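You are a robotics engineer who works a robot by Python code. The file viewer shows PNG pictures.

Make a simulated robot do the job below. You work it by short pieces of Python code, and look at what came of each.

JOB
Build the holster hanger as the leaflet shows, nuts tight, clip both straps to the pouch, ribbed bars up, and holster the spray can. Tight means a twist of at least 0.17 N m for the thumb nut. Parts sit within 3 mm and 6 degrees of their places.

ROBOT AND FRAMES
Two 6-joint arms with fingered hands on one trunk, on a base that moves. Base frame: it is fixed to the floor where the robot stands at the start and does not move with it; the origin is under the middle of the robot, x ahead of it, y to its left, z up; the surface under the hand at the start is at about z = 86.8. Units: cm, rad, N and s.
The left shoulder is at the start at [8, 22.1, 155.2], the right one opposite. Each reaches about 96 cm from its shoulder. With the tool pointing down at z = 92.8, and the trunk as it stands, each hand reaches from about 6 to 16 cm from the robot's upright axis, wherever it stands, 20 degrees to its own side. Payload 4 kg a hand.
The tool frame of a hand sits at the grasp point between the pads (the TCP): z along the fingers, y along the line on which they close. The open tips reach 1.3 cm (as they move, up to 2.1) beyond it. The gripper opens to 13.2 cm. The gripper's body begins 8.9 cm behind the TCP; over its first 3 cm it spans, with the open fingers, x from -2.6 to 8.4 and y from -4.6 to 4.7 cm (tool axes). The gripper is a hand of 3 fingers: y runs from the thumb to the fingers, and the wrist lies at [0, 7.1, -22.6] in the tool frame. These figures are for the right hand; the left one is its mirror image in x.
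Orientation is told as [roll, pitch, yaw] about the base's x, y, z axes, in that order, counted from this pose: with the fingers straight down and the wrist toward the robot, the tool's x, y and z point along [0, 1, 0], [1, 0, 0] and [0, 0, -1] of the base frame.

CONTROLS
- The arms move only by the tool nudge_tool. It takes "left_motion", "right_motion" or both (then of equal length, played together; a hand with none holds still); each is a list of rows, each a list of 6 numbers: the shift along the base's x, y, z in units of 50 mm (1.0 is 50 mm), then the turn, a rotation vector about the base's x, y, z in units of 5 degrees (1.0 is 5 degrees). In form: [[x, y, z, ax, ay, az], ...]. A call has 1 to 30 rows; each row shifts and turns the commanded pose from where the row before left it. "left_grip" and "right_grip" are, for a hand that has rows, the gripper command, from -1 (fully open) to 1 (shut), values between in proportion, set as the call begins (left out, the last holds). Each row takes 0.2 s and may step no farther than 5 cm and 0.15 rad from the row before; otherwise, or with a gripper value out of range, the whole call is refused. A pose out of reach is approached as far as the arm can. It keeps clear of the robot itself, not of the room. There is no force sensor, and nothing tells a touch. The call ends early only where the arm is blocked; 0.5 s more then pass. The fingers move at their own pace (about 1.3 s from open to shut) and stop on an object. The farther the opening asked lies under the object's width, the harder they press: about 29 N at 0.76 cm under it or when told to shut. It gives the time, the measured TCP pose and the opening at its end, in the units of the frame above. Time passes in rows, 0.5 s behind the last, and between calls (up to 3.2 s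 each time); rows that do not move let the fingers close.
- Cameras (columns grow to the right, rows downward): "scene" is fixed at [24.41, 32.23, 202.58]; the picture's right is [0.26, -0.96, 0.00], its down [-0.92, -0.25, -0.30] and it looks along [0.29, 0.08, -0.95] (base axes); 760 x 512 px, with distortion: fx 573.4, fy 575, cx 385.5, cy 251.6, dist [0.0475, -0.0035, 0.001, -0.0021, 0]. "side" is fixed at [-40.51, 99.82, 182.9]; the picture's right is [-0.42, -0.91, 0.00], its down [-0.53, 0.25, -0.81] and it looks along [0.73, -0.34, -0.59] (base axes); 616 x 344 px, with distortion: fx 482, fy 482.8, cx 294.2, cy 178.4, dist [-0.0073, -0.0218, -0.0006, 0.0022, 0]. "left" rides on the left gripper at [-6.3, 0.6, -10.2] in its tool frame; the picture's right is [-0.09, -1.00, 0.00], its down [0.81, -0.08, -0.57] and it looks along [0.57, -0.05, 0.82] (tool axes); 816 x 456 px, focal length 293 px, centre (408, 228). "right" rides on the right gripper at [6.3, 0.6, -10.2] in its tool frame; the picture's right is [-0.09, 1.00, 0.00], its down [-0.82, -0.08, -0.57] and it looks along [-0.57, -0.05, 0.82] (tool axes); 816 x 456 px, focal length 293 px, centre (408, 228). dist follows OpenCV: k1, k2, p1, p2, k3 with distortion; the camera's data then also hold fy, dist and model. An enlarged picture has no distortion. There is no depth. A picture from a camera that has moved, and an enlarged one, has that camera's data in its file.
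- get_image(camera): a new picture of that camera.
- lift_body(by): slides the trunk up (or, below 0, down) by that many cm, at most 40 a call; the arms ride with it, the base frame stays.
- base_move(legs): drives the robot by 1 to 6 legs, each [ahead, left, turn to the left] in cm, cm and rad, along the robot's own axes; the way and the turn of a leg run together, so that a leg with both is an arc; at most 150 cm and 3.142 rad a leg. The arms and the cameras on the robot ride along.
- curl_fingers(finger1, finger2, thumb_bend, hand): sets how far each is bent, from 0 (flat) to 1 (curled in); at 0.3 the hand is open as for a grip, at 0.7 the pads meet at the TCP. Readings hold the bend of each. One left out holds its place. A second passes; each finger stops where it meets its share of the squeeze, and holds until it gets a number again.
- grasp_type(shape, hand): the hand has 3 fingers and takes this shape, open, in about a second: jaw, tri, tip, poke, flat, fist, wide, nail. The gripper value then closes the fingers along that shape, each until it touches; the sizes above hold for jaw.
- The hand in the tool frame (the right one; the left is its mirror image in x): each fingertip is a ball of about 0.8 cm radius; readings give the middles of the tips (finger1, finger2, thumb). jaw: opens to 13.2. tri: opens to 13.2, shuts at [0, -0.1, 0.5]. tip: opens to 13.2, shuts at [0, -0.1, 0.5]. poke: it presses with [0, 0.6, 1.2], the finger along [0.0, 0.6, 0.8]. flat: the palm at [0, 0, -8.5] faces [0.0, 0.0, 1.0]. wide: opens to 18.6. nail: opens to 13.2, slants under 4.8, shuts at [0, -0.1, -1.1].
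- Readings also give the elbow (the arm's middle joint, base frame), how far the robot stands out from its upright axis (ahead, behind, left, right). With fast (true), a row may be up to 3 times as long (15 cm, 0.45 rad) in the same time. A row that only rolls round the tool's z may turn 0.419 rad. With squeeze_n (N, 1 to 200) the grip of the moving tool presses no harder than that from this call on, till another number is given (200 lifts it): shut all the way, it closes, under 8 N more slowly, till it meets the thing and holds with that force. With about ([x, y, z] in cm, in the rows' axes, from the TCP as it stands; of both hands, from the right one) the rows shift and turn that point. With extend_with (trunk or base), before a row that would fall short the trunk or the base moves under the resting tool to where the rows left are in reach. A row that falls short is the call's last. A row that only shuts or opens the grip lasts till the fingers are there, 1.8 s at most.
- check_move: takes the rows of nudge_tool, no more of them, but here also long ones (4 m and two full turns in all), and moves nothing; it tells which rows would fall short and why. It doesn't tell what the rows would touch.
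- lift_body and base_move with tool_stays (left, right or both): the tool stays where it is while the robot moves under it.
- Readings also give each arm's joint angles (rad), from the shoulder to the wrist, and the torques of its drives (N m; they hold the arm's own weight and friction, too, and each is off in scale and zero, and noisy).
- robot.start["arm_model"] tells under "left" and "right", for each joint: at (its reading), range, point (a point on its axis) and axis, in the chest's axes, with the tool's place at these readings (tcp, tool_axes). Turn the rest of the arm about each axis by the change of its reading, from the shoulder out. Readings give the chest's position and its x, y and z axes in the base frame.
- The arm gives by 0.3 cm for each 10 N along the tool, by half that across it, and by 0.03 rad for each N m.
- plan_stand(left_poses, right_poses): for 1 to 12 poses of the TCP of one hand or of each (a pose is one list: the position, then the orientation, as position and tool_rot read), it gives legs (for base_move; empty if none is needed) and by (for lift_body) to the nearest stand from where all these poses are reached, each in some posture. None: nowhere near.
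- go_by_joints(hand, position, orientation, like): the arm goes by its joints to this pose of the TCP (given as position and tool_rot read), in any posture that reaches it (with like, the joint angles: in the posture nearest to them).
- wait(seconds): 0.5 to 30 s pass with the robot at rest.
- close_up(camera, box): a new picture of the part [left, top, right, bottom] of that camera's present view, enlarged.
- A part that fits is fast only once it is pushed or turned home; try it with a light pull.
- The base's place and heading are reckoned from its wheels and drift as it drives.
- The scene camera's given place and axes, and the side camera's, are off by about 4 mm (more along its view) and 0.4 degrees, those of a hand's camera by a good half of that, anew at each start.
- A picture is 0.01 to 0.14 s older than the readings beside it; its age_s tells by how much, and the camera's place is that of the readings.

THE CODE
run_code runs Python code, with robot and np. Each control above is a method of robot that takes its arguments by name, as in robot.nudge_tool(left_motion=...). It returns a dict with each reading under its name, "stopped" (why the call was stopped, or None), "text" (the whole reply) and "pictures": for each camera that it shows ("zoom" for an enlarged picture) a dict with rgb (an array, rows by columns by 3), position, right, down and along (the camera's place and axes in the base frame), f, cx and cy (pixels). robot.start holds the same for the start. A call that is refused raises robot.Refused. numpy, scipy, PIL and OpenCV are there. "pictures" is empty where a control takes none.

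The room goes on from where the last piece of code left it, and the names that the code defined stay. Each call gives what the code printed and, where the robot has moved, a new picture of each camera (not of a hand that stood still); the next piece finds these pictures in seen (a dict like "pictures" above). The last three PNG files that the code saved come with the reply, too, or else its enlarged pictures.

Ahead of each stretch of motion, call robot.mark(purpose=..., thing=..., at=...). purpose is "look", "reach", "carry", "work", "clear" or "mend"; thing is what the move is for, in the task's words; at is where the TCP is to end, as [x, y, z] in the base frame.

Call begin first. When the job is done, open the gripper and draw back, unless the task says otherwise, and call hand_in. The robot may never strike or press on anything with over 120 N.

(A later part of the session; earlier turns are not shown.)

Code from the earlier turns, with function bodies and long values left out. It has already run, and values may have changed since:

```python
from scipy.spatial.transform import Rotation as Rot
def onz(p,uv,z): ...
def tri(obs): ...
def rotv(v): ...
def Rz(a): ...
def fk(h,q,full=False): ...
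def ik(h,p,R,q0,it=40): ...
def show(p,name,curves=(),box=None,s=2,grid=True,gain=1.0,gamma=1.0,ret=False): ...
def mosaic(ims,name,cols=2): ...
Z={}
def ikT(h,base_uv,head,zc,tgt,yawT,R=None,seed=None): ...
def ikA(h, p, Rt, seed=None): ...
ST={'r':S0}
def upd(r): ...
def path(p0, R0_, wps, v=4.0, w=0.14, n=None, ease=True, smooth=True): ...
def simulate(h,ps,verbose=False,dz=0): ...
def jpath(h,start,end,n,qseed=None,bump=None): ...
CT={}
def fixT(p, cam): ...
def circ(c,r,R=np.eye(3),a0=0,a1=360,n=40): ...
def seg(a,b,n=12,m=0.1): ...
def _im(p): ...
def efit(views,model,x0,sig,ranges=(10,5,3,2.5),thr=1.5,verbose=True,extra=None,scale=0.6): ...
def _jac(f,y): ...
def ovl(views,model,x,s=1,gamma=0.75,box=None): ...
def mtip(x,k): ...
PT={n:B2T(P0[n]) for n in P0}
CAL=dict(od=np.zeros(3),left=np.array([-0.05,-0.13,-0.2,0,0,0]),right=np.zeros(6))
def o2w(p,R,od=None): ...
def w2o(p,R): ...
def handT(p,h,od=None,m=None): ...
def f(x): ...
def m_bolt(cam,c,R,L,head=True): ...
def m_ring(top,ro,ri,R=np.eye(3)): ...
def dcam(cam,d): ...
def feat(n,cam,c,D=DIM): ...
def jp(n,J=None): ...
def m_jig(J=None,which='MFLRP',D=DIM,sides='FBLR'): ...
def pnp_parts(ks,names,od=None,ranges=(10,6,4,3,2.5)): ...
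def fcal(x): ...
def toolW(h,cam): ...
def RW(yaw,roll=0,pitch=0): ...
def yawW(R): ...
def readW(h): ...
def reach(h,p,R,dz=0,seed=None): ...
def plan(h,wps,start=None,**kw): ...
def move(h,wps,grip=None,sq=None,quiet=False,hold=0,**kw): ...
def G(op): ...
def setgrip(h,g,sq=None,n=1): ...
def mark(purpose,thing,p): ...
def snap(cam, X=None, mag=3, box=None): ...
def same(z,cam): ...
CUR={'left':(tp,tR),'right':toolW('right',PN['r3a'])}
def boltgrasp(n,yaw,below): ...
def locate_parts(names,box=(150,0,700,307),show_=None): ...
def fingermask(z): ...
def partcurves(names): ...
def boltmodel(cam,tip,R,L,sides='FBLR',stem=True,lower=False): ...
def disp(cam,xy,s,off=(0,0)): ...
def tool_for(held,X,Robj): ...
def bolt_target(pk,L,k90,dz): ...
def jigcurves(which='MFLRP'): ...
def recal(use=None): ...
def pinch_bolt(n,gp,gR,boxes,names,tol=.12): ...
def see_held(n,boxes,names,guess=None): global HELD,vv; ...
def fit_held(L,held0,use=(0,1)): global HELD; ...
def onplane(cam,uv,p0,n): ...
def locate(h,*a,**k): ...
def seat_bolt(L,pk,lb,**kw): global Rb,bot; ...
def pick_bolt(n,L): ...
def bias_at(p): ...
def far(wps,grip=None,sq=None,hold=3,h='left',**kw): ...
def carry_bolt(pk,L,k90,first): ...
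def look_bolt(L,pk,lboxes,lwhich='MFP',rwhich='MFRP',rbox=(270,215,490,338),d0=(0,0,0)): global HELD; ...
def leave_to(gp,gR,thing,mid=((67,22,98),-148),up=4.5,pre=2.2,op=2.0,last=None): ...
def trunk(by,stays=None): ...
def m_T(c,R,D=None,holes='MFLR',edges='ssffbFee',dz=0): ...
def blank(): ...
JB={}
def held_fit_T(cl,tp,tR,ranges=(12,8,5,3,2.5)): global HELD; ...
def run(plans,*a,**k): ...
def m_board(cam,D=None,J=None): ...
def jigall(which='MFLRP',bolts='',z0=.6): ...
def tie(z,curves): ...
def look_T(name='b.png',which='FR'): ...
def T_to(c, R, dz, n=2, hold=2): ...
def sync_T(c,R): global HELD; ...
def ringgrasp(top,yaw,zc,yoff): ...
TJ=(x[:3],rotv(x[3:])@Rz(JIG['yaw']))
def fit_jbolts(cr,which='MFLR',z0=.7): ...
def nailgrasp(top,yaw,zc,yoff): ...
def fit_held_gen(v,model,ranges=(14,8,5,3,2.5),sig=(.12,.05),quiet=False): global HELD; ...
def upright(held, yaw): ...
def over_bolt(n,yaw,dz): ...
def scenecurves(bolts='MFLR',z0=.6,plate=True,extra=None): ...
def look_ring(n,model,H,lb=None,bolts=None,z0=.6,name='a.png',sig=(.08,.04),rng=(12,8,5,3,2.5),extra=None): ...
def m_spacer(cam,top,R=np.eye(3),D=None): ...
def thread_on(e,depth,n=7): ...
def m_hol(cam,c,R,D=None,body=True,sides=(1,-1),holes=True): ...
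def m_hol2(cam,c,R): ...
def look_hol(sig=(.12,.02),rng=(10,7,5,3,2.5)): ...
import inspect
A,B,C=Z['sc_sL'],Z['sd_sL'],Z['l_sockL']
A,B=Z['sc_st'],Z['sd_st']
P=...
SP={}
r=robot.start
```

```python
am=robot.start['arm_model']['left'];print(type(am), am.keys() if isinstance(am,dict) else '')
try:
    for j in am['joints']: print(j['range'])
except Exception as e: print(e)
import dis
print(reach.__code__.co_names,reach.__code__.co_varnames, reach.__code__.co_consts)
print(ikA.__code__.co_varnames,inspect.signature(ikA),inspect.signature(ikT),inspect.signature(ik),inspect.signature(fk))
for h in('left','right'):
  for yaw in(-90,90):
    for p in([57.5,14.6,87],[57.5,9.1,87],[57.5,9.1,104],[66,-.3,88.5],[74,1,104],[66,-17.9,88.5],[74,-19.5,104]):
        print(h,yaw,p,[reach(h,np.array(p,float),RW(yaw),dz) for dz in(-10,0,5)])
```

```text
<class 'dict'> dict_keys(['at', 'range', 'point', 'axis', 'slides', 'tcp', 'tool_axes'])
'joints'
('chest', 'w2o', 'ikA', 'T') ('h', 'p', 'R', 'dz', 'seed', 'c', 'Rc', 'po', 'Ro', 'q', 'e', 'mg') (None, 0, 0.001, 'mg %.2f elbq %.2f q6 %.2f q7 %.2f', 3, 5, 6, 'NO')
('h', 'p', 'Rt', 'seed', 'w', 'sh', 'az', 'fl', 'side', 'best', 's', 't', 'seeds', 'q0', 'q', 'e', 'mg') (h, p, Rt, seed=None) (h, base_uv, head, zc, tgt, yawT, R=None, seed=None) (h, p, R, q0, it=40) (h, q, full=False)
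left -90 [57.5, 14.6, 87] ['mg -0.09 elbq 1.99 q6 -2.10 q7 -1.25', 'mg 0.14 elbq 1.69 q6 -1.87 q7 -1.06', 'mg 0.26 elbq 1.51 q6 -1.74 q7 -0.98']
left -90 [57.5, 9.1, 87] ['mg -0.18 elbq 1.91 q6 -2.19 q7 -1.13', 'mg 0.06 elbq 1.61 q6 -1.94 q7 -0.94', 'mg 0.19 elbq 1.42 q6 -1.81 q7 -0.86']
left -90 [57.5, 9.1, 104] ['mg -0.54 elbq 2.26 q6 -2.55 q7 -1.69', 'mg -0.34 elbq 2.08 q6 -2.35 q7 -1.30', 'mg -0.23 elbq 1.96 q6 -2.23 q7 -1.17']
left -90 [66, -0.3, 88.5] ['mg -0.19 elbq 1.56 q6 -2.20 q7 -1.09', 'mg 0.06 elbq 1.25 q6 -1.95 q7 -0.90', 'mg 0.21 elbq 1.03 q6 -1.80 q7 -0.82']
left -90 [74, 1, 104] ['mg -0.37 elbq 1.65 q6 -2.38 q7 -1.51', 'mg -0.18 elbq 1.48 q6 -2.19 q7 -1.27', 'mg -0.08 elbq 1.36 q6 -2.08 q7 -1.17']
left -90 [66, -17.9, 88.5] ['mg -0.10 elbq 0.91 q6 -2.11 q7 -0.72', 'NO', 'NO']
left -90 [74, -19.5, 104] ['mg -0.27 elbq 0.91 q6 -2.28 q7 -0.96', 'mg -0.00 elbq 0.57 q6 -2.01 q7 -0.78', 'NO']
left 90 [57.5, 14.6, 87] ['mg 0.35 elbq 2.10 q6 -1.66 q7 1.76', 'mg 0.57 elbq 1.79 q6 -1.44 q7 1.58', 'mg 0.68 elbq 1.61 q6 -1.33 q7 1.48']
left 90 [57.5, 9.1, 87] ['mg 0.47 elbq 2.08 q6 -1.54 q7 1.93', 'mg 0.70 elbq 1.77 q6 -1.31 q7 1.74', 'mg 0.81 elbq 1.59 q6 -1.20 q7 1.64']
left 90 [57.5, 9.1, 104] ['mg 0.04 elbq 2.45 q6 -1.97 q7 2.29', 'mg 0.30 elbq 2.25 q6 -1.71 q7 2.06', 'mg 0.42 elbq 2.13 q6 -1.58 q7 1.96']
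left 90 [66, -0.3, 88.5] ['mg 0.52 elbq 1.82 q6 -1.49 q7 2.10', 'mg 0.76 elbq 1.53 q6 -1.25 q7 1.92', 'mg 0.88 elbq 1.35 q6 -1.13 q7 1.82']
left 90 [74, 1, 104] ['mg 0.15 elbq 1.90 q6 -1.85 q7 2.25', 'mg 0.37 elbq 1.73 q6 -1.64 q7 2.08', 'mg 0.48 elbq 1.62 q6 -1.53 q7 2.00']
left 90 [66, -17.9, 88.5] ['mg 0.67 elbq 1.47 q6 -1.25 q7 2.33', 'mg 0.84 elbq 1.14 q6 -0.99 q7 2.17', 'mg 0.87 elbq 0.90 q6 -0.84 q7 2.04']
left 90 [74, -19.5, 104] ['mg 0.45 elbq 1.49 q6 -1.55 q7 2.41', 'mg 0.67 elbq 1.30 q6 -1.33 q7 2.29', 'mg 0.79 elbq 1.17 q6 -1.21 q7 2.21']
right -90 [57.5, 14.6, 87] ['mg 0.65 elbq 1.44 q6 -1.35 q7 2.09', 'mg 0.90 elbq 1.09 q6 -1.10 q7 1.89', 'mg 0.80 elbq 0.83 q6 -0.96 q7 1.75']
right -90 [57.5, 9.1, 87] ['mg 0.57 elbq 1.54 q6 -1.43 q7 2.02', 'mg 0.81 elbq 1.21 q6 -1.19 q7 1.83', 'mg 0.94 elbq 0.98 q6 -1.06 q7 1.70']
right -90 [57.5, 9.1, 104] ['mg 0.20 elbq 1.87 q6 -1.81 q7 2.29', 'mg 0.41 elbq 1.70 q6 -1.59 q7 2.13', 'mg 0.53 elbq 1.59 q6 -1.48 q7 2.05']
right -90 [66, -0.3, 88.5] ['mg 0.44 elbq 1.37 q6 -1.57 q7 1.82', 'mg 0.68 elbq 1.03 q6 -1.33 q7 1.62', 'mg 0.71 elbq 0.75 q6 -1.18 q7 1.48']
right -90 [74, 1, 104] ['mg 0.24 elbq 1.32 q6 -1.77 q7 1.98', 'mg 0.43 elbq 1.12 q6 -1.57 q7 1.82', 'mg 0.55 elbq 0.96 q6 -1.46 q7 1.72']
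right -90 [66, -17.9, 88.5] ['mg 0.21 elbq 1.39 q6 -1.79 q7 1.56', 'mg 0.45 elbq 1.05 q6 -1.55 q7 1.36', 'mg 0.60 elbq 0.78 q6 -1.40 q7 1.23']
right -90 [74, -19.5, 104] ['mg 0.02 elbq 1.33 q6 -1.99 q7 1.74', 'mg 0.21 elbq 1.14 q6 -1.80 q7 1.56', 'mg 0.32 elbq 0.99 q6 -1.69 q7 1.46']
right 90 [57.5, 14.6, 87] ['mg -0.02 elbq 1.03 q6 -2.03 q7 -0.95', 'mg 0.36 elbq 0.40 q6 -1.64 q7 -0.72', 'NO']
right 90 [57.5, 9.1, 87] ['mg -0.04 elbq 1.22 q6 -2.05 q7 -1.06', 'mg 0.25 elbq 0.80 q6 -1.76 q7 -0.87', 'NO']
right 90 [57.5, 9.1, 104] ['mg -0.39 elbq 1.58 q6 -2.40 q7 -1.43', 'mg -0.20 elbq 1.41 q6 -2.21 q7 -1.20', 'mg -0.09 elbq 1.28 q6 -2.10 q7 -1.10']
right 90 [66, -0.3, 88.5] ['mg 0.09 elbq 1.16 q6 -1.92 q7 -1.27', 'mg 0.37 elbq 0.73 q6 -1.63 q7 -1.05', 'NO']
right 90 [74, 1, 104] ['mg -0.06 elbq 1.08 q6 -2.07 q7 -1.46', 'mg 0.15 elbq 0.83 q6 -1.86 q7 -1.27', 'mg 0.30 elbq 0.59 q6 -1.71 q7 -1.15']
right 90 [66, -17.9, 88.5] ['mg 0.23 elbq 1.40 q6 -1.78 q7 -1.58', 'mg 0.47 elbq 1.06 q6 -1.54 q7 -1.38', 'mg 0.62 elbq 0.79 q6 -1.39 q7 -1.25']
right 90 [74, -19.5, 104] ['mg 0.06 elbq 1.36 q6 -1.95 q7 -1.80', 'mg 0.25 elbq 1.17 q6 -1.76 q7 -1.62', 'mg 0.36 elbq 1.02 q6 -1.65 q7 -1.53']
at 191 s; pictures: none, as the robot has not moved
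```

```python
tp,tR=CUR['left']
gp=np.array([57.68,9.11-0.1,87.25-0.28]);gR=RW(90)
print(simulate('left',[w2o(*x) for x in plan('left',[(tp+[0,0,5],tR),(np.array([59.5,2,96.5]),RW(-235)),(gp+[0,0,6],gR),(gp+[0,0,2.2],gR)])[0]]) if False else '')
mark('clear','holster',tp+[0,0,4.6])
setgrip('left',G(6.3))
move('left',[(tp+[0,0,4.6],tR)])
upd(robot.grasp_type(shape='nail',hand='left'))
CUR['left']=readW('left')
mark('reach','strap tab',gp)
r=far([(np.array([59.5,1,96.5]),RW(-232)),(gp+[0,-.5,6],Rz(.03)@gR),(gp+[0,0,2.2],gR)],grip=G(3.5))
print(r['text'][-1500:] if isinstance(r,dict) else r)
```

```text
left open 6.18 [[-1.17, 3.9, 0.5], [1.21, 3.91, 0.44], [0.01, -4.03, 0.42]] [0.51, 0.51, 0.51]
left at [60.84 -9.   96.04] yaw -179.9 off [-0.32  0.04  0.17] [ 0.2  -0.14 -0.29] open 6.16 t 193.6 chest z 153.41
Traceback (most recent call last):
  File "code106", line 11, in <module>
    r=far([(np.array([59.5,1,96.5]),RW(-232)),(gp+[0,-.5,6],Rz(.03)@gR),(gp+[0,0,2.2],gR)],grip=G(3.5))
  File "code48", line 12, in far
    return run({h:(ps,[w2o(*x) for x in ps])},None if grip is None else {h:grip},sq)
  File "code62", line 4, in run
    r=_run(plans,*a,**k)
AssertionError: left sim: n 18 err 0.000 margin -1.50 elbowq 1.71 elbow z 116 maxdq 0.21 end q [ 0.08 -0.31  1.85  0.68 -1.36 -4.51]
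at 194 s; pictures: scene, left, side
```

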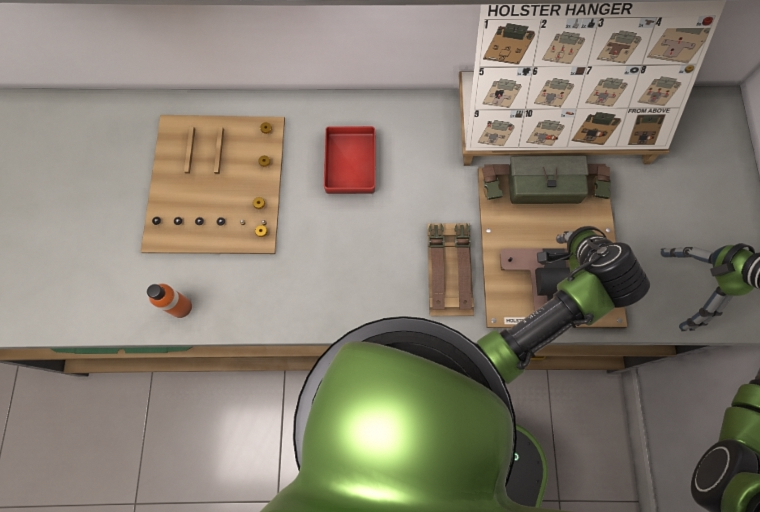

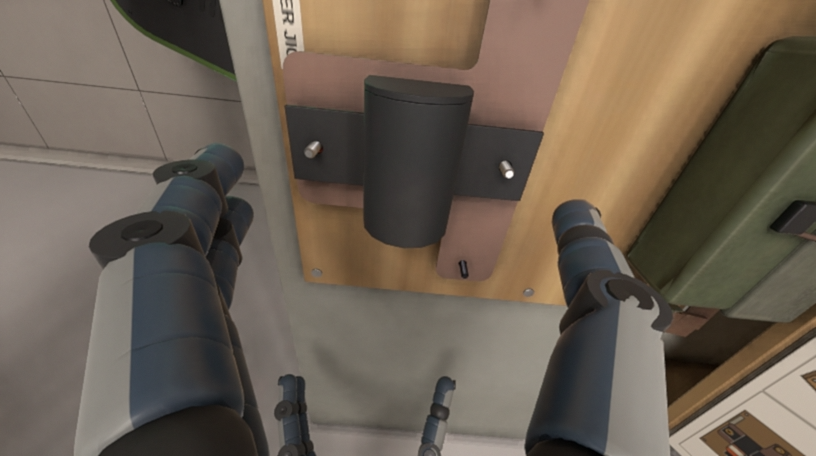

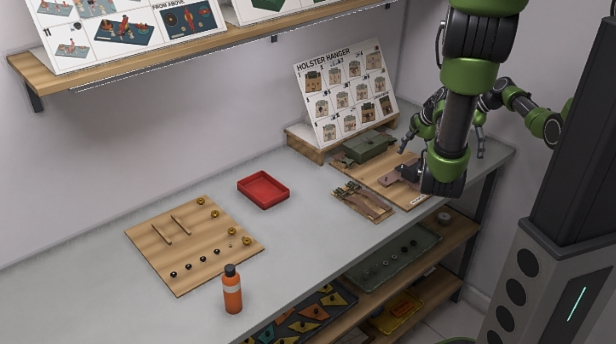

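```python
print(CAL,{k:v for k,v in CT.items()});print(ST.keys());print({k:ST[k] for k in ST if 'joint' in k or 'tip' in k})
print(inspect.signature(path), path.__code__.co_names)
for n in ['w1','w2','w3','w4']:
    print(n,PT[n],[(yaw,reach('left',np.r_[PT[n][:2],93],RW(yaw),0)) for yaw in(-130,-90)])
gp=np.array([57.68,9.11+0.1,87.25-0.28]);gR=RW(-90)
tp,tR=CUR['right']
pr=plan('right',[(tp+[0,4,6],RW(-160,-15)),(np.array([59,-10,100.]),RW(-120)),(gp+[0,-1.5,8],RW(-92)),(gp+[0,0,4.5],gR),(gp+[0,0,2.2],gR)])
simulate('right',pr[1]);print(len(pr[0]))
pl=plan('left',[(np.array([64,15,100.]),RW(-160)),(np.array([70,42,99.]),RW(-135)),(np.r_[PT['w4'][:2],95],RW(-120))])
simulate('left',pl[1]);print(len(pl[0]))
```

```text
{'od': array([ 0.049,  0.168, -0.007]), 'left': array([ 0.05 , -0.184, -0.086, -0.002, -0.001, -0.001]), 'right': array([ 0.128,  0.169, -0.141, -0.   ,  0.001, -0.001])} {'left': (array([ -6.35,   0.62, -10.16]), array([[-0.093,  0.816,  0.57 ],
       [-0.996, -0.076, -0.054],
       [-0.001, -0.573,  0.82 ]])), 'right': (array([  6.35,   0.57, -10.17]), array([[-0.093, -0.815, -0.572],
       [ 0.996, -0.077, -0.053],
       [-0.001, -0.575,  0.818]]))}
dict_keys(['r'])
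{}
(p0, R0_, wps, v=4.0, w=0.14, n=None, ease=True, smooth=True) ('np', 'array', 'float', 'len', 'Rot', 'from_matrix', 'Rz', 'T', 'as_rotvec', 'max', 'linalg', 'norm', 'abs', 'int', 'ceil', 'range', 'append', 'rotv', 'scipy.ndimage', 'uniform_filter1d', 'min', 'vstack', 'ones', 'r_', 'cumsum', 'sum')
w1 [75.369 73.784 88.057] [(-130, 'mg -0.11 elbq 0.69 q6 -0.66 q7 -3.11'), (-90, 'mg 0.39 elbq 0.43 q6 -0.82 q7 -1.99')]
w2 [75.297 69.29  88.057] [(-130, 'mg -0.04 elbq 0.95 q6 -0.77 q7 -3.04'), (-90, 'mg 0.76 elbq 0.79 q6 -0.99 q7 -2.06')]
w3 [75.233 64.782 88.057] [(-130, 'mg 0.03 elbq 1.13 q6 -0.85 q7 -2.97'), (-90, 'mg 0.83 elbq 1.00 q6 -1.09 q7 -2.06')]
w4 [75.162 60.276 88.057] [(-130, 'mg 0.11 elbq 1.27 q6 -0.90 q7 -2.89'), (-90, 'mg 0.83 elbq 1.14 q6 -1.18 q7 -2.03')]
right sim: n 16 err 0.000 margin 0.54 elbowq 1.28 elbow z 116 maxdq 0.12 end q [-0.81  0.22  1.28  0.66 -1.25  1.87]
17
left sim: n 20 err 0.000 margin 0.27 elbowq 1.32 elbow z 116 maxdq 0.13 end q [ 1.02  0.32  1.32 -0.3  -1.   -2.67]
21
at 194 s; pictures: none, as the robot has not moved
```

```python
mark('reach','strap tab',gp)
upd(robot.grasp_type(shape='nail',hand='right'))
CUR['right']=(CUR['right'][0],CUR['right'][1]);tp,tR=CUR['right']
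pr=plan('right',[(tp+[0,3,6],RW(-160,-15)),(np.array([59,-10,100.]),RW(-120)),(gp+[0,-1.5,8],RW(-92)),(gp+[0,0,4.5],gR),(gp+[0,0,2.2],gR)],n=22)
pl=plan('left',[(np.array([64,15,100.]),RW(-160)),(np.array([70,42,99.]),RW(-135)),(np.r_[PT['w4'][:2],95],RW(-115))],n=22)
pr=(pr[0]+[pr[0][-1]]*2,pr[1]+[pr[1][-1]]*2);pl=(pl[0]+[pl[0][-1]]*2,pl[1]+[pl[1][-1]]*2)
r=run({'left':pl,'right':pr},{'left':G(2.9),'right':G(3.6)})
print(ST['r']['text'])
```

```text
left at [75.53 60.37 94.73] yaw -114.7 off [ 0.37  0.1  -0.27] [-0.38 -0.27  0.27] open 2.92 t 201.3 chest z 153.57
right at [57.66  9.32 89.11] yaw -90.0 off [-0.02  0.11 -0.06] [-0.29 -0.23 -0.04] open 3.61 t 201.3 chest z 153.57
time_s: 201.3
left_position: [56.33, 78.37, 94.73]
left_tool_rot: [0.007, -0.004, -1.727]
left_opening: 2.92
left_shape: nail
left_bend: [0.66, 0.66, 0.48]
left_fingertips: [[-1.17, 2.16, -1.12], [1.26, 2.29, -1.04], [0.04, -2.42, -1.19]]
left_joint angles: [1.012, 0.319, 0.0, 1.318, -0.358, -1.028, -2.553]
left_joint torques: [-0.89, 16.85, -0.22, 8.22, -0.32, 0.57, -0.07]
left_elbow: [33.75, 44.02, 119.12]
right_position: [53.02, 24.38, 89.11]
right_tool_rot: [0.004, -0.005, -1.296]
right_opening: 3.61
right_shape: nail
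right_bend: [0.64, 0.64, 0.48]
right_fingertips: [[1.25, 2.58, -1.04], [-1.1, 2.62, -1.06], [0.03, -2.74, -1.27]]
right_joint angles: [-0.812, 0.209, 0.0, 1.304, 0.654, -1.244, 1.88]
right_joint torques: [0.01, 18.37, 0.39, 8.66, 0.34, 0.44, -0.14]
right_elbow: [29.14, -4.79, 117.58]
left joints allow a turn about the tool's z of: [0.349, -2.094]
right joints allow a turn about the tool's z of: [0.873, -5.061]
trunk travel left (down, up): [-78.7, 5.3]
robot x, y, heading: [14.39, 10.77, -0.097]
stands out: [45.9, 29.0, 79.3, 31.9]
chest position: [14.83, 10.78, 153.57]
chest axes: [[0.9954, -0.0961, -0.0017], [0.0961, 0.9954, -0.0018], [0.0019, 0.0017, 1.0]]
at 201 s; pictures: scene, right, left, side
```

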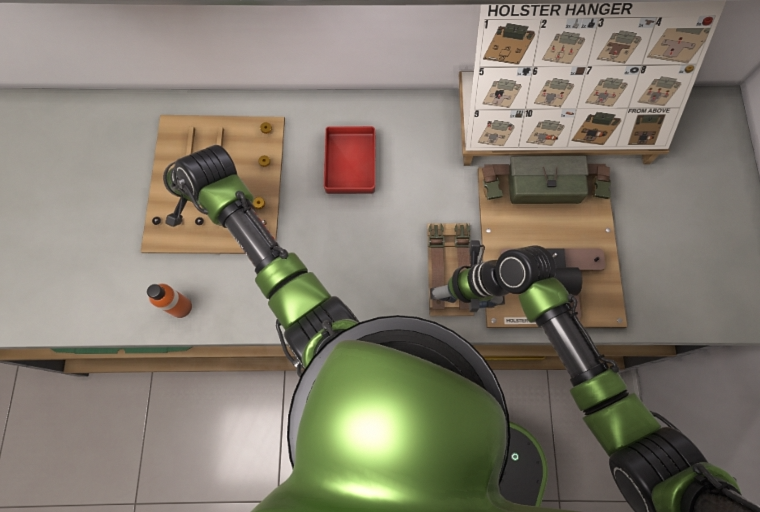

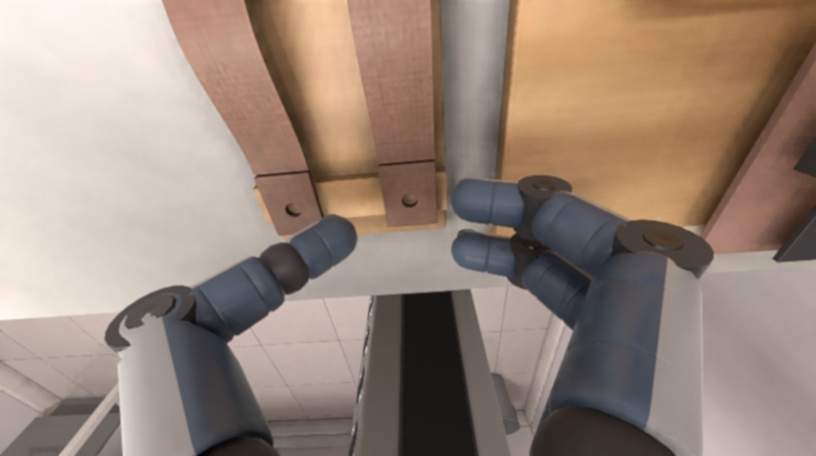

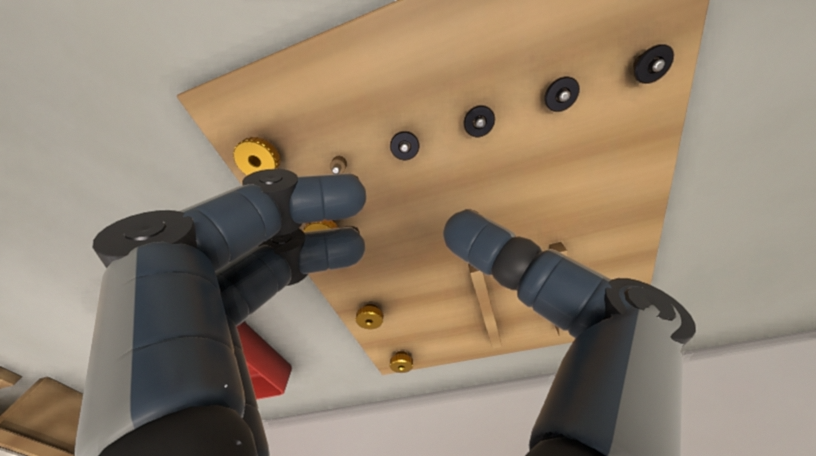

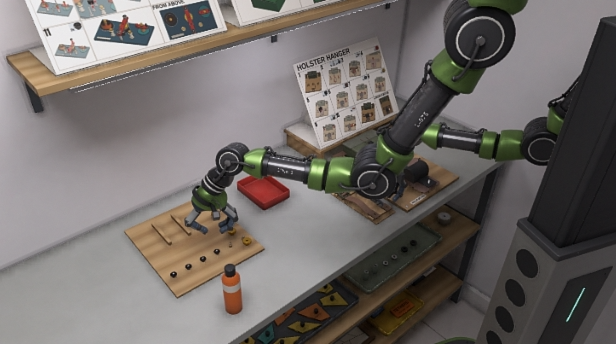

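```python
TAB={'A':np.array([57.485,14.612,87.62]),'B':np.array([57.49,9.11,87.62])}
TBD=dict(n=-1.37,f=1.83,w=1.245,hr=.37,th=.33)
def m_tab(cam,c,R,D=None,sides='NLRF',hole=True):
    D=D or TBD;P=lambda a,b:c+R@[a,b,0];cs=[]
    if 'N' in sides: cs.append(seg(P(D['n'],-D['w']),P(D['n'],D['w']),14,.1))
    if 'L' in sides: cs.append(seg(P(D['n'],D['w']),P(D['f'],D['w']),16,.08))
    if 'R' in sides: cs.append(seg(P(D['n'],-D['w']),P(D['f'],-D['w']),16,.08))
    if 'F' in sides: cs.append(seg(P(D['f'],-D['w']),P(D['f'],D['w']),14,.1))
    if hole: cs.append(circ(c,D['hr'],R,n=28))
    return cs
def strapcurves(which='AB'):
    return lambda cam:[c for n in which for c in m_tab(cam,TAB[n],np.eye(3))]+m_board(cam)+m_T(*TJ,holes='')
cr=locate('right',[(230,110,530,278),(440,0,816,210)],strapcurves(),mask=True,ranges=(12,8,5,3,2.5),name='a.png')[0]
z=same(snap('right',box=[290,150,530,284]),cr)
mosaic([show(z,None,m_tab(z,TAB['B'],np.eye(3)),s=2,gamma=.8,grid=True)],'c.png')
print(CUR['right'])
```

```text
fit ['121/496 med 0.44', '26/496 med 0.41']
right pnp d [-0.01 -0.14 -0.05] [0.29 0.25 0.02] sd [0.01 0.01 0.01] tool [57.747  9.33  89.089] yaw -90.03 tilt [-0.08  0.03] vs CUR [ 0.09  0.01 -0.02]
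(array([57.747,  9.33 , 89.089]), array([[ 1.   , -0.   , -0.001],
       [-0.   , -1.   ,  0.001],
       [-0.001, -0.001, -1.   ]]))
at 201 s; pictures: a.png, c.png
```

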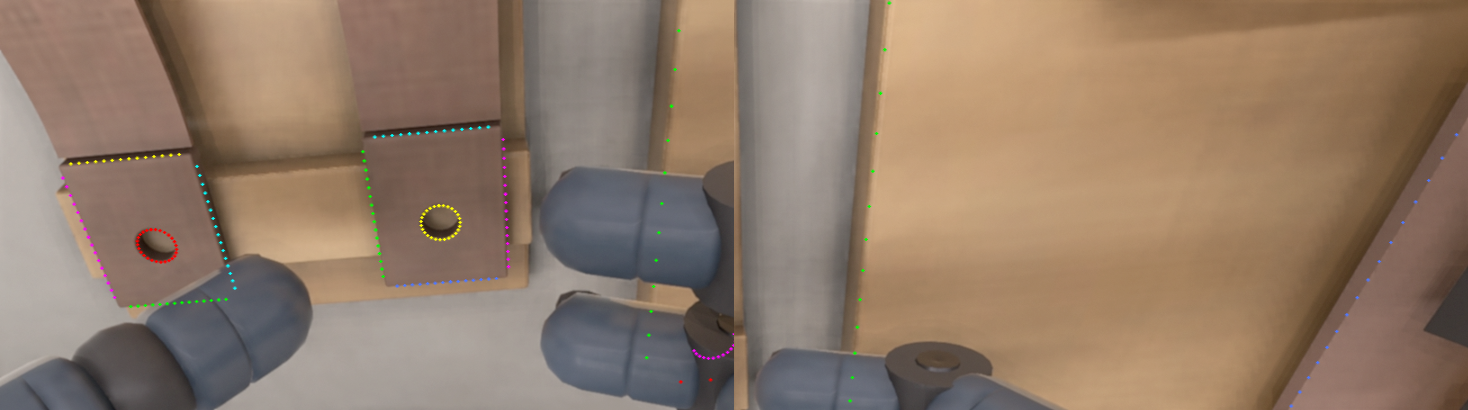

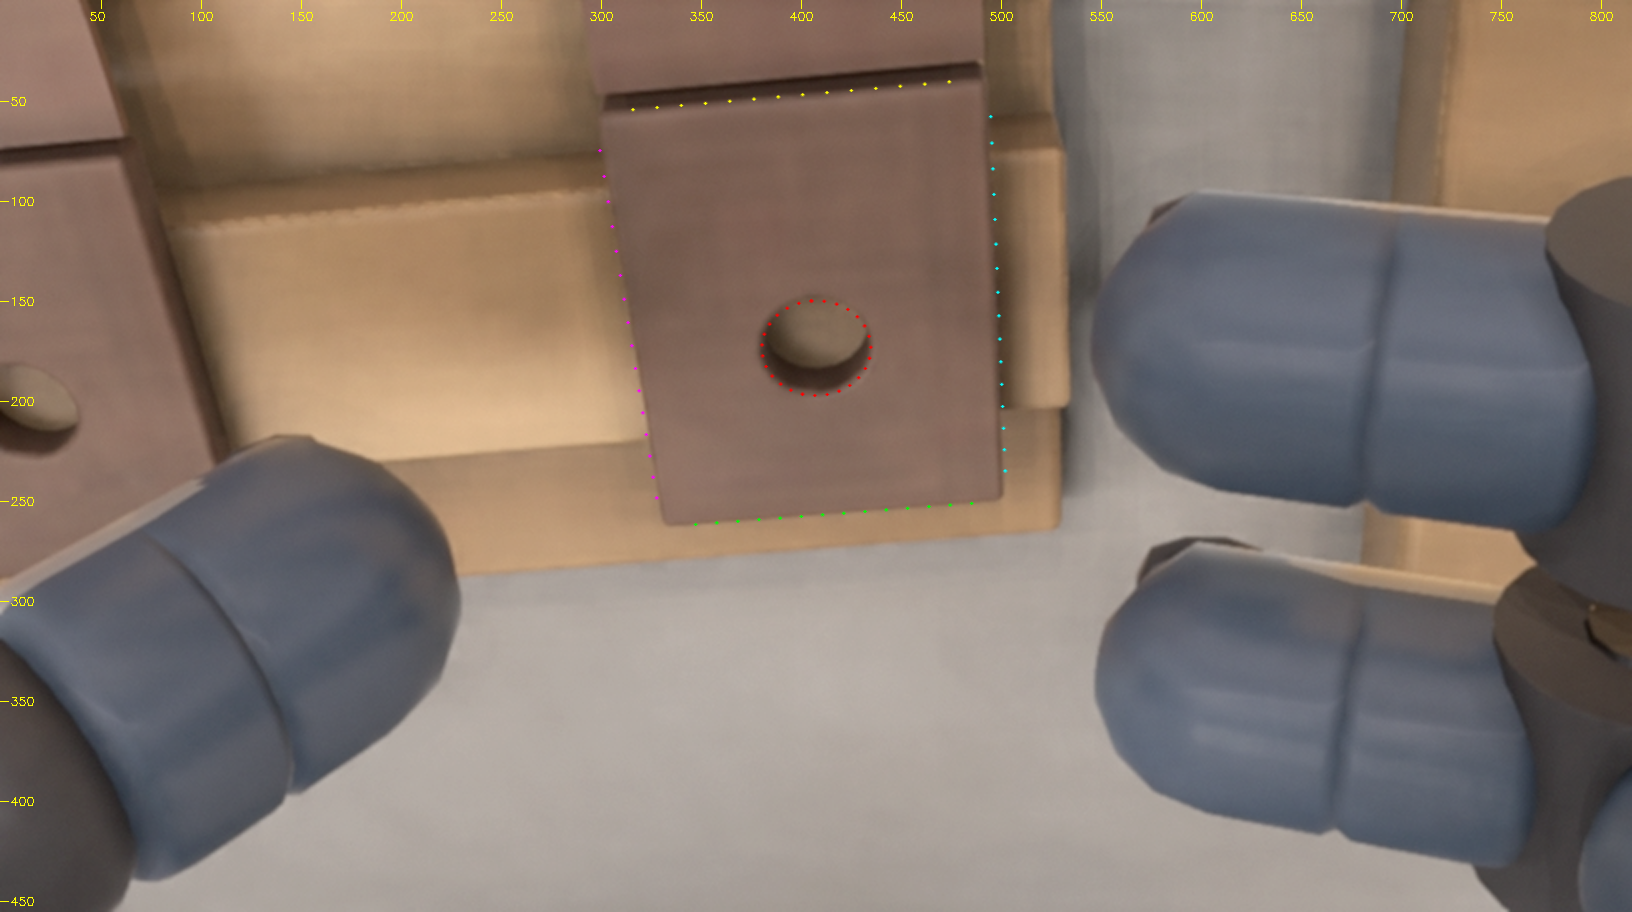

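```python
TBD.update(w=1.225,th=.4)
def go(h,wps,hold=2,grip=None,sq=None,**kw):
    ps,po=plan(h,wps,**kw);ps=ps+[ps[-1]]*hold;po=po+[po[-1]]*hold
    return run({h:(ps,po)},None if grip is None else {h:grip},sq)
gR=rotv(np.radians([-2,0,0]))@RW(-90);gp=np.array([57.65,9.13,86.92])
mark('reach','strap tab',gp)
go('right',[(gp+[0,0,1.0],gR),(gp,gR)],hold=1,n=4)
cr=locate('right',[(200,120,560,321),(440,0,816,210)],strapcurves(),mask=True,ranges=(12,8,5,3,2.5),name='a.png')[0]
print(ST['r']['right_fingertips'])
z=same(snap('right',box=[270,160,550,316]),cr)
mosaic([show(z,None,m_tab(z,TAB['B'],np.eye(3)),s=2,gamma=.8,grid=True)],'c.png')
tp,tR=CUR['right'];print([ (tp+tR@np.array(t)).round(2) for t in ST['r']['right_fingertips']])
```

```text
right at [57.58  9.36 87.18] yaw -90.0 off [-0.07  0.23  0.26] [ 0.11 -0.   -0.04] open 3.56 t 202.6 chest z 153.58
fit ['131/496 med 0.46', '13/496 med 0.17']
right pnp d [-0.05 -0.07 -0.11] [0.19 0.17 0.05] sd [0.01 0.01 0.01] tool [57.598  9.249 87.075] yaw -90.01 tilt [-0.15 -1.66] vs CUR [-0.05  0.12  0.15]
[[1.25, 2.58, -1.04], [-1.1, 2.62, -1.06], [0.03, -2.74, -1.27]]
[array([58.85,  6.7 , 88.19]), array([56.5 ,  6.66, 88.21]), array([57.63, 12.02, 88.26])]
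at 203 s; pictures: scene, right, side, a.png, c.png
```

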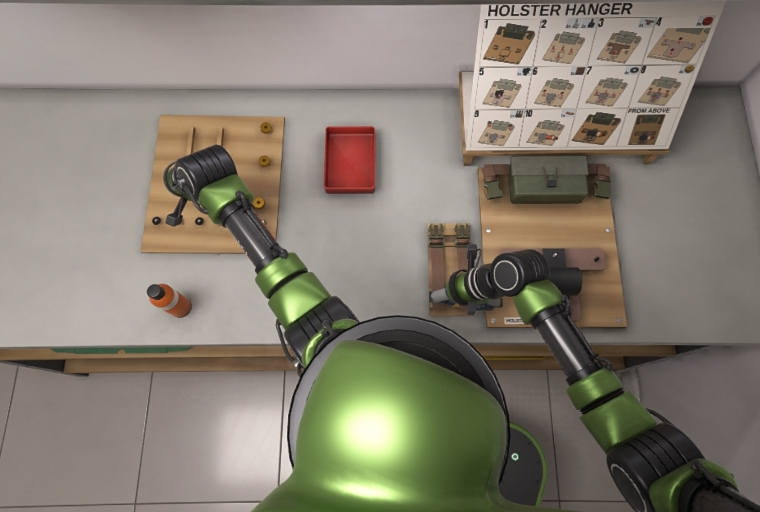

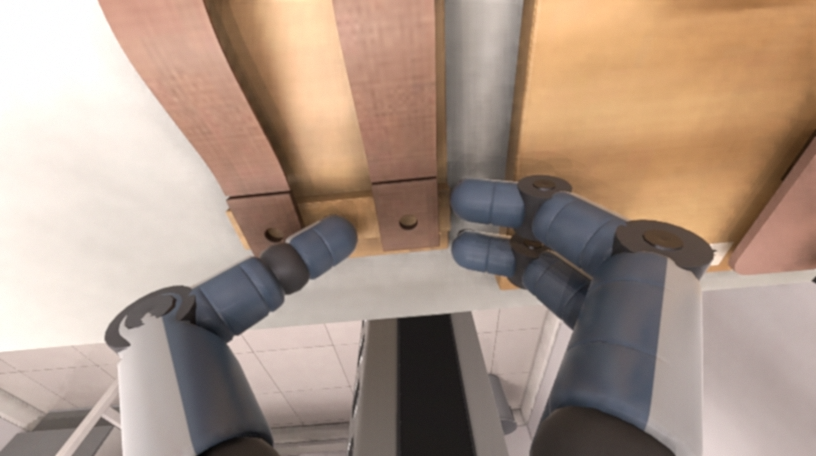

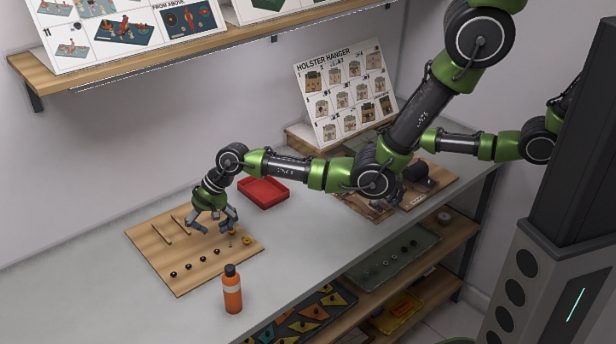

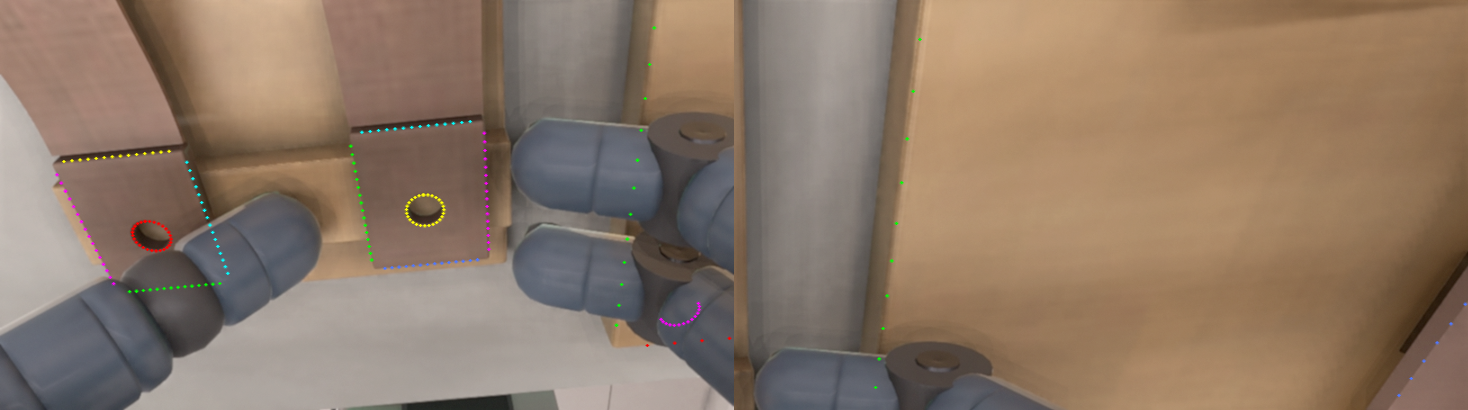

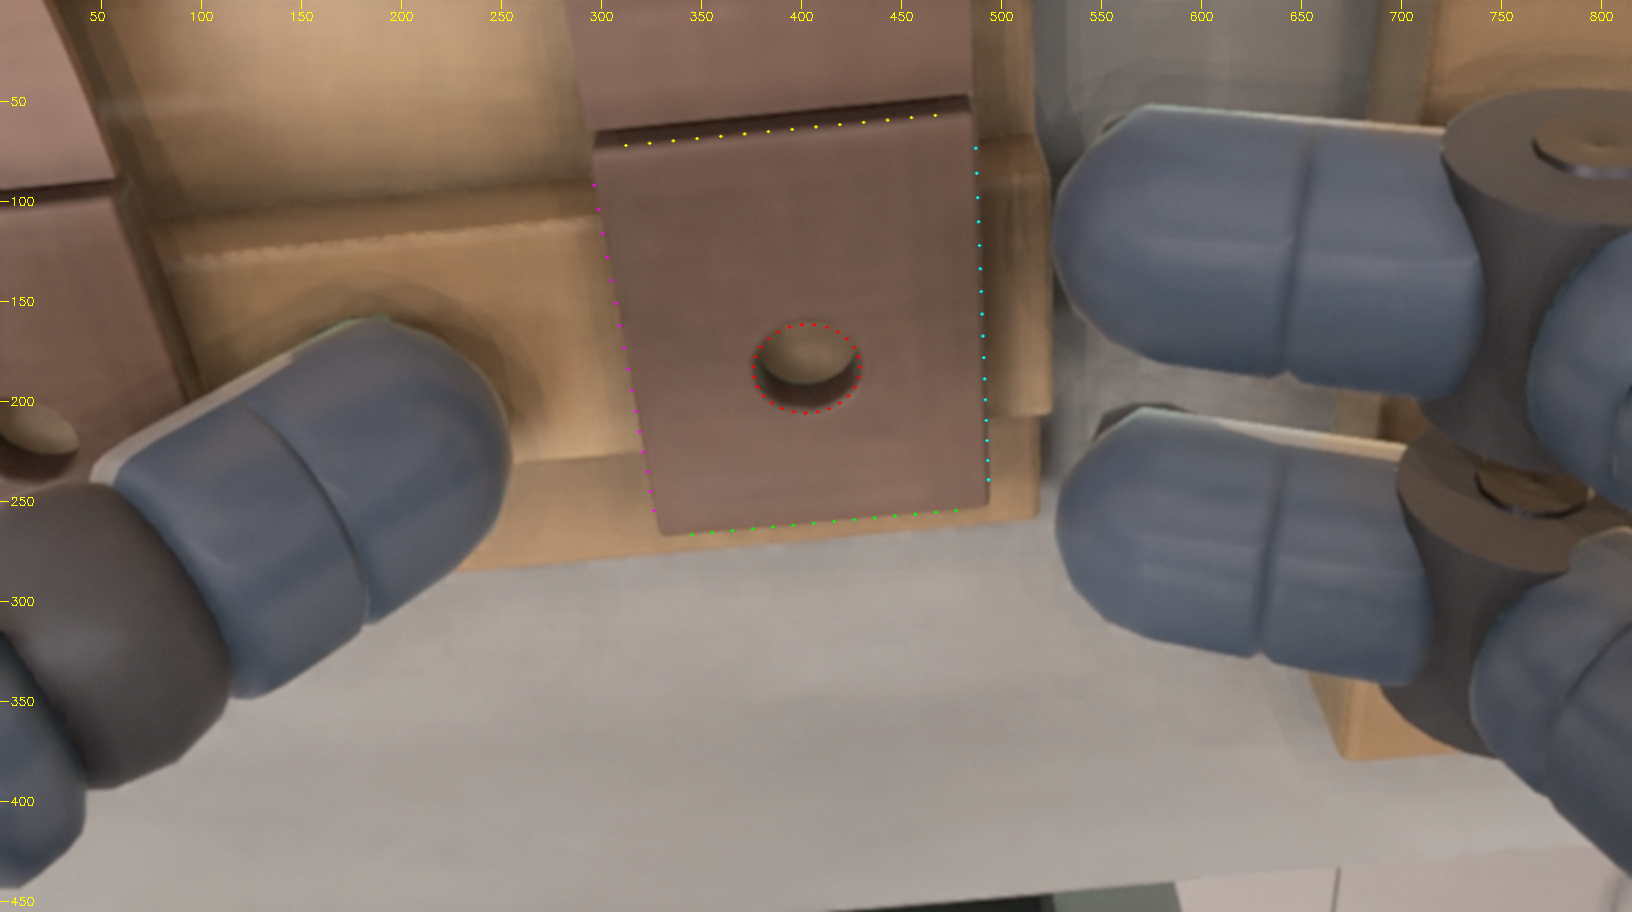

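```python
tp,tR=CUR['right']
p=tp+[0.04,-0.17,-0.24]
ps=[(tp,tR),(p,tR),(p,tR)];run({'right':(ps,[w2o(*x) for x in ps])})
setgrip('right',1,sq=5)
cr=locate('right',[(200,120,560,321),(440,0,816,210)],strapcurves('A'),mask=True,ranges=(8,5,3,2.5))[0]
tp,tR=CUR['right'];print([ (tp+tR@np.array(t)).round(2) for t in ST['r']['right_fingertips']])
def fit_part(v,model,c0,R0,sig=(.15,.05),ranges=(14,8,5,3,2.5)):
    m=lambda x,k:(v[k],model(v[k],c0+x[:3],rotv(x[3:])@R0))
    x,s=efit(v,m,np.zeros(6),[sig[0]]*3+[sig[1]]*3,ranges=ranges);c,R=c0+x[:3],rotv(x[3:])@R0
    print('part at',c,'rot',np.degrees(Rot.from_matrix(R).as_rotvec()).round(1),'moved',x[:3]);return c,R,m,x
z=same(snap('right',box=[270,160,550,316]),cr);z['mask']=fingermask(z)
c,R,m,x=fit_part([z],m_tab,TAB['B'],np.eye(3))
mosaic(ovl([z],m,x,s=1.8),'a.png')
```

```text
right at [57.58  9.26 87.17] yaw -89.9 off [-0.06  0.18  0.34] [ 0.05 -0.26  0.1 ] open 3.68 t 203.3 chest z 153.47
right open 1.77 [[1.14, 1.41, -1.1], [-1.2, 1.47, -1.09], [0.05, -1.76, -1.33]] [0.72, 0.72, 0.48]
fit ['70/408 med 0.38', '5/408 med 0.65']
right pnp d [ 0.04 -0.09 -0.08] [0.25 0.16 0.17] sd [0.02 0.02 0.01] tool [57.729  9.036 86.985] yaw -90.00 tilt [-0.07 -1.65] vs CUR [ 0.09 -0.04  0.15]
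[array([58.87,  7.66, 88.12]), array([56.53,  7.6 , 88.12]), array([57.78, 10.83, 88.26])]
fit ['40/88 med 0.16']
part at [57.508  9.156 87.589] rot [-0.2  0.8 -0.1] moved [ 0.018  0.046 -0.031]
at 205 s; pictures: scene, right, side, b.png, a.png
```

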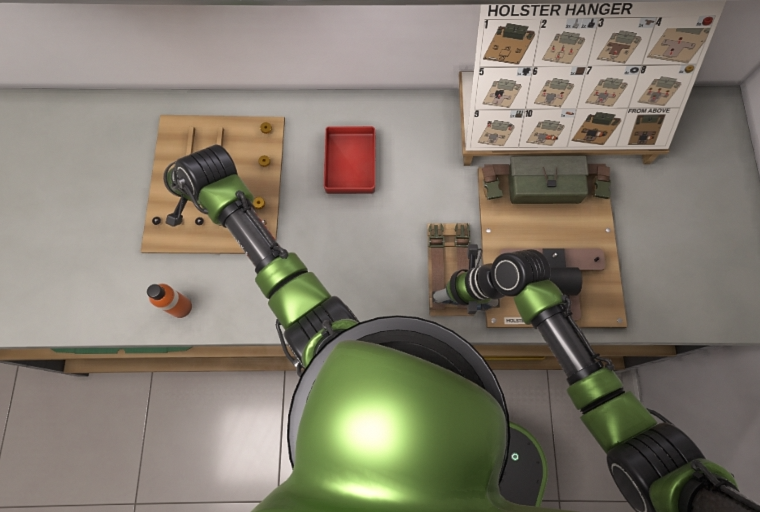

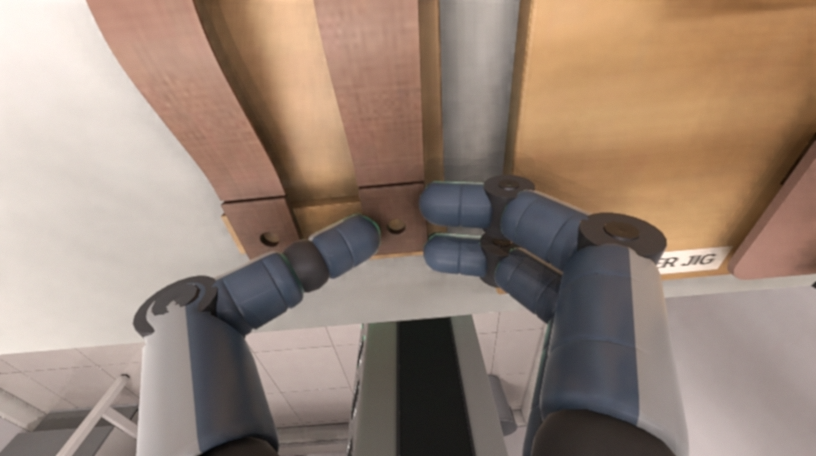

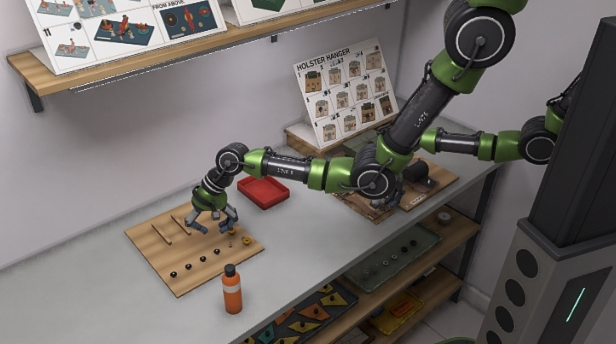

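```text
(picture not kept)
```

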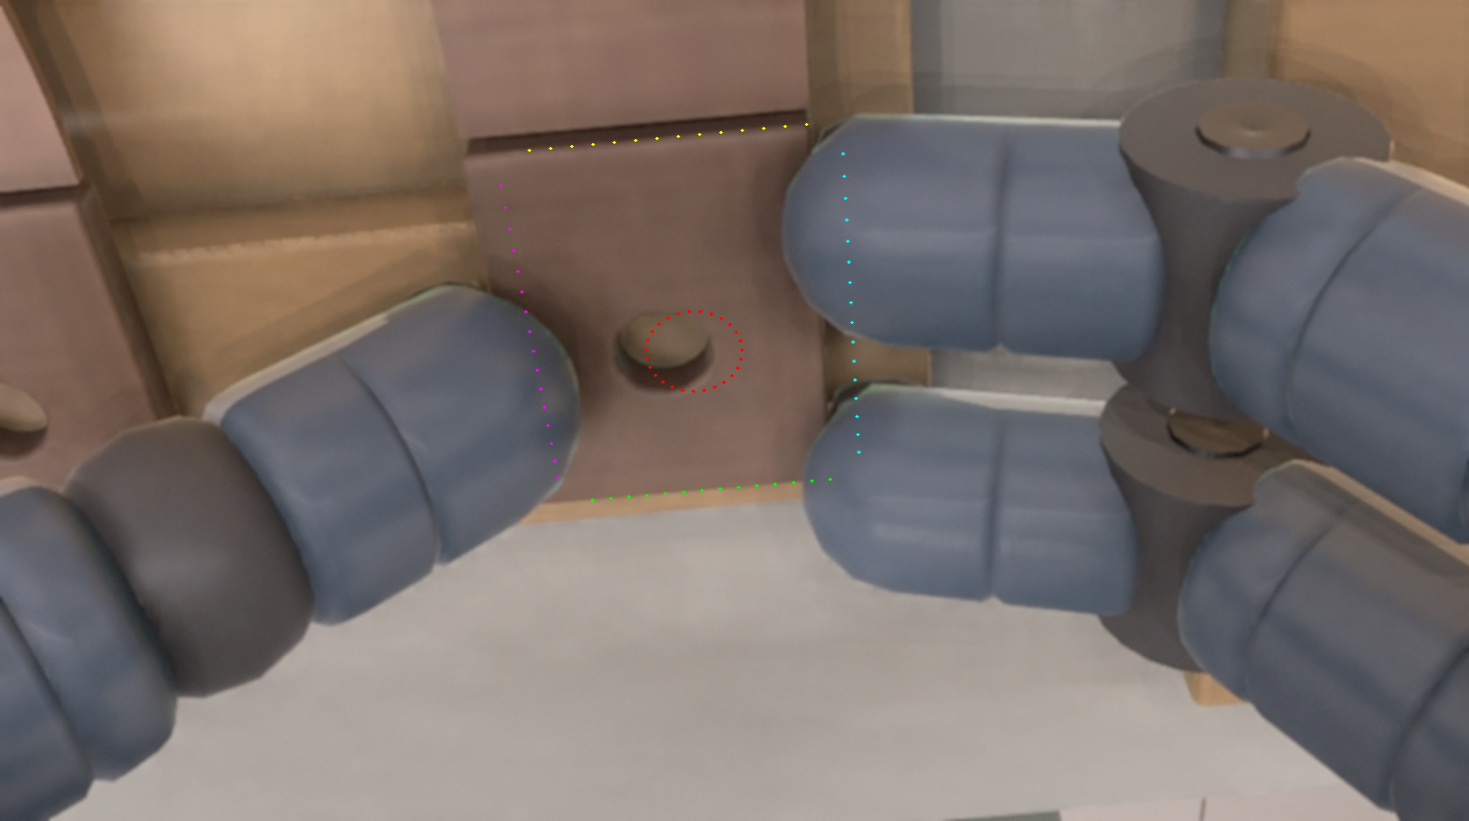

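```python
c,R,m,x=fit_part([z],m_tab,TAB['B']+[0,.3,0],np.eye(3))
tp,tR=CUR['right'];HT=(tR.T@(c-tp),tR.T@R);print(HT[0])
mark('carry','strap tab',JB['L'])
ps=[(tp+[.12*k,0,.8*k],tR) for k in range(5)];run({'right':(ps,[w2o(*x) for x in ps])})
cr=locate('right',[(200,80,560,281),(440,0,816,210)],strapcurves('A'),mask=True,ranges=(8,5,3,2.5))[0]
tp,tR=CUR['right'];print(ST['r']['right_fingertips'])
z=same(snap('right',box=[270,160,550,316]),cr);z['mask']=fingermask(z)
c,R,m,x=fit_part([z],m_tab,tp+tR@HT[0],tR@HT[1])
mosaic(ovl([z],m,x,s=1)+[show(snap('side',np.array([64,9,89]),6),None,[],s=1.3,grid=False),show(snap('scene',np.array([66,9,89]),5),None,[],s=1,grid=False)],'a.png')
```

```text
fit ['53/88 med 0.30']
part at [57.479  9.406 87.54 ] rot [-0.4  1.2  0. ] moved [-0.011 -0.004 -0.08 ]
[-0.251 -0.355 -0.565]
right at [58.06  9.09 89.86] yaw -90.0 off [-0.14  0.06 -0.33] [-0.3  -0.19 -0.04] open 1.4 t 206.2 chest z 153.5
fit ['87/408 med 0.45', '39/408 med 0.52']
right pnp d [ 0.09 -0.01 -0.06] [ 0.24  0.32 -0.08] sd [0.02 0.01 0.01] tool [58.142  9.009 89.74 ] yaw -90.02 tilt [-0.26 -1.7 ] vs CUR [-0.07 -0.03 -0.44]
[[1.12, 1.34, -1.06], [-1.17, 1.15, -1.26], [0.03, -1.58, -1.33]]
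fit ['42/88 med 0.21']
part at [58.005  9.338 90.287] rot [-1.9  2.8  0.1] moved [ 0.111 -0.042 -0.008]
at 206 s; pictures: scene, right, side, b.png, a.png
```

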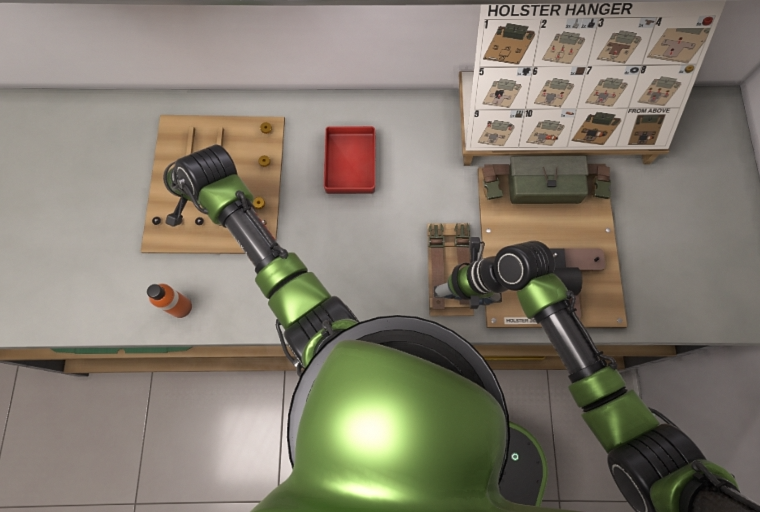

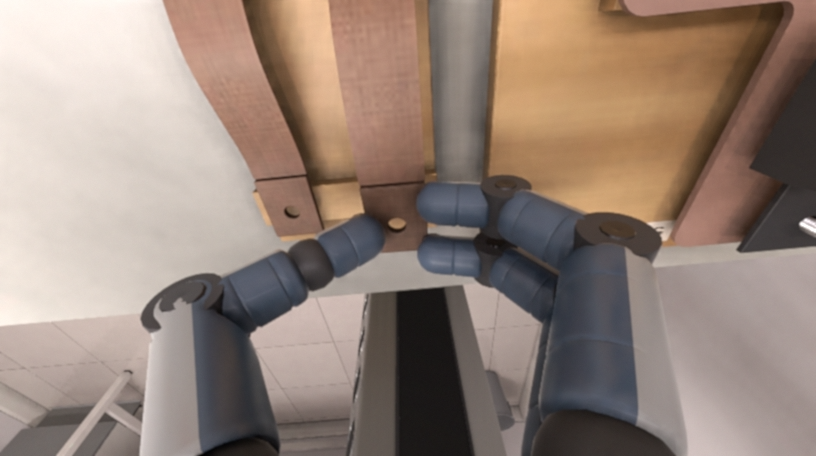

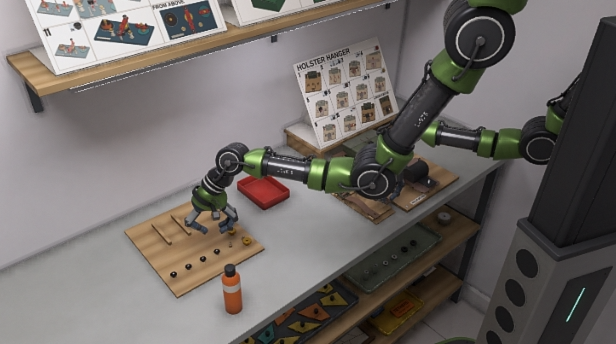

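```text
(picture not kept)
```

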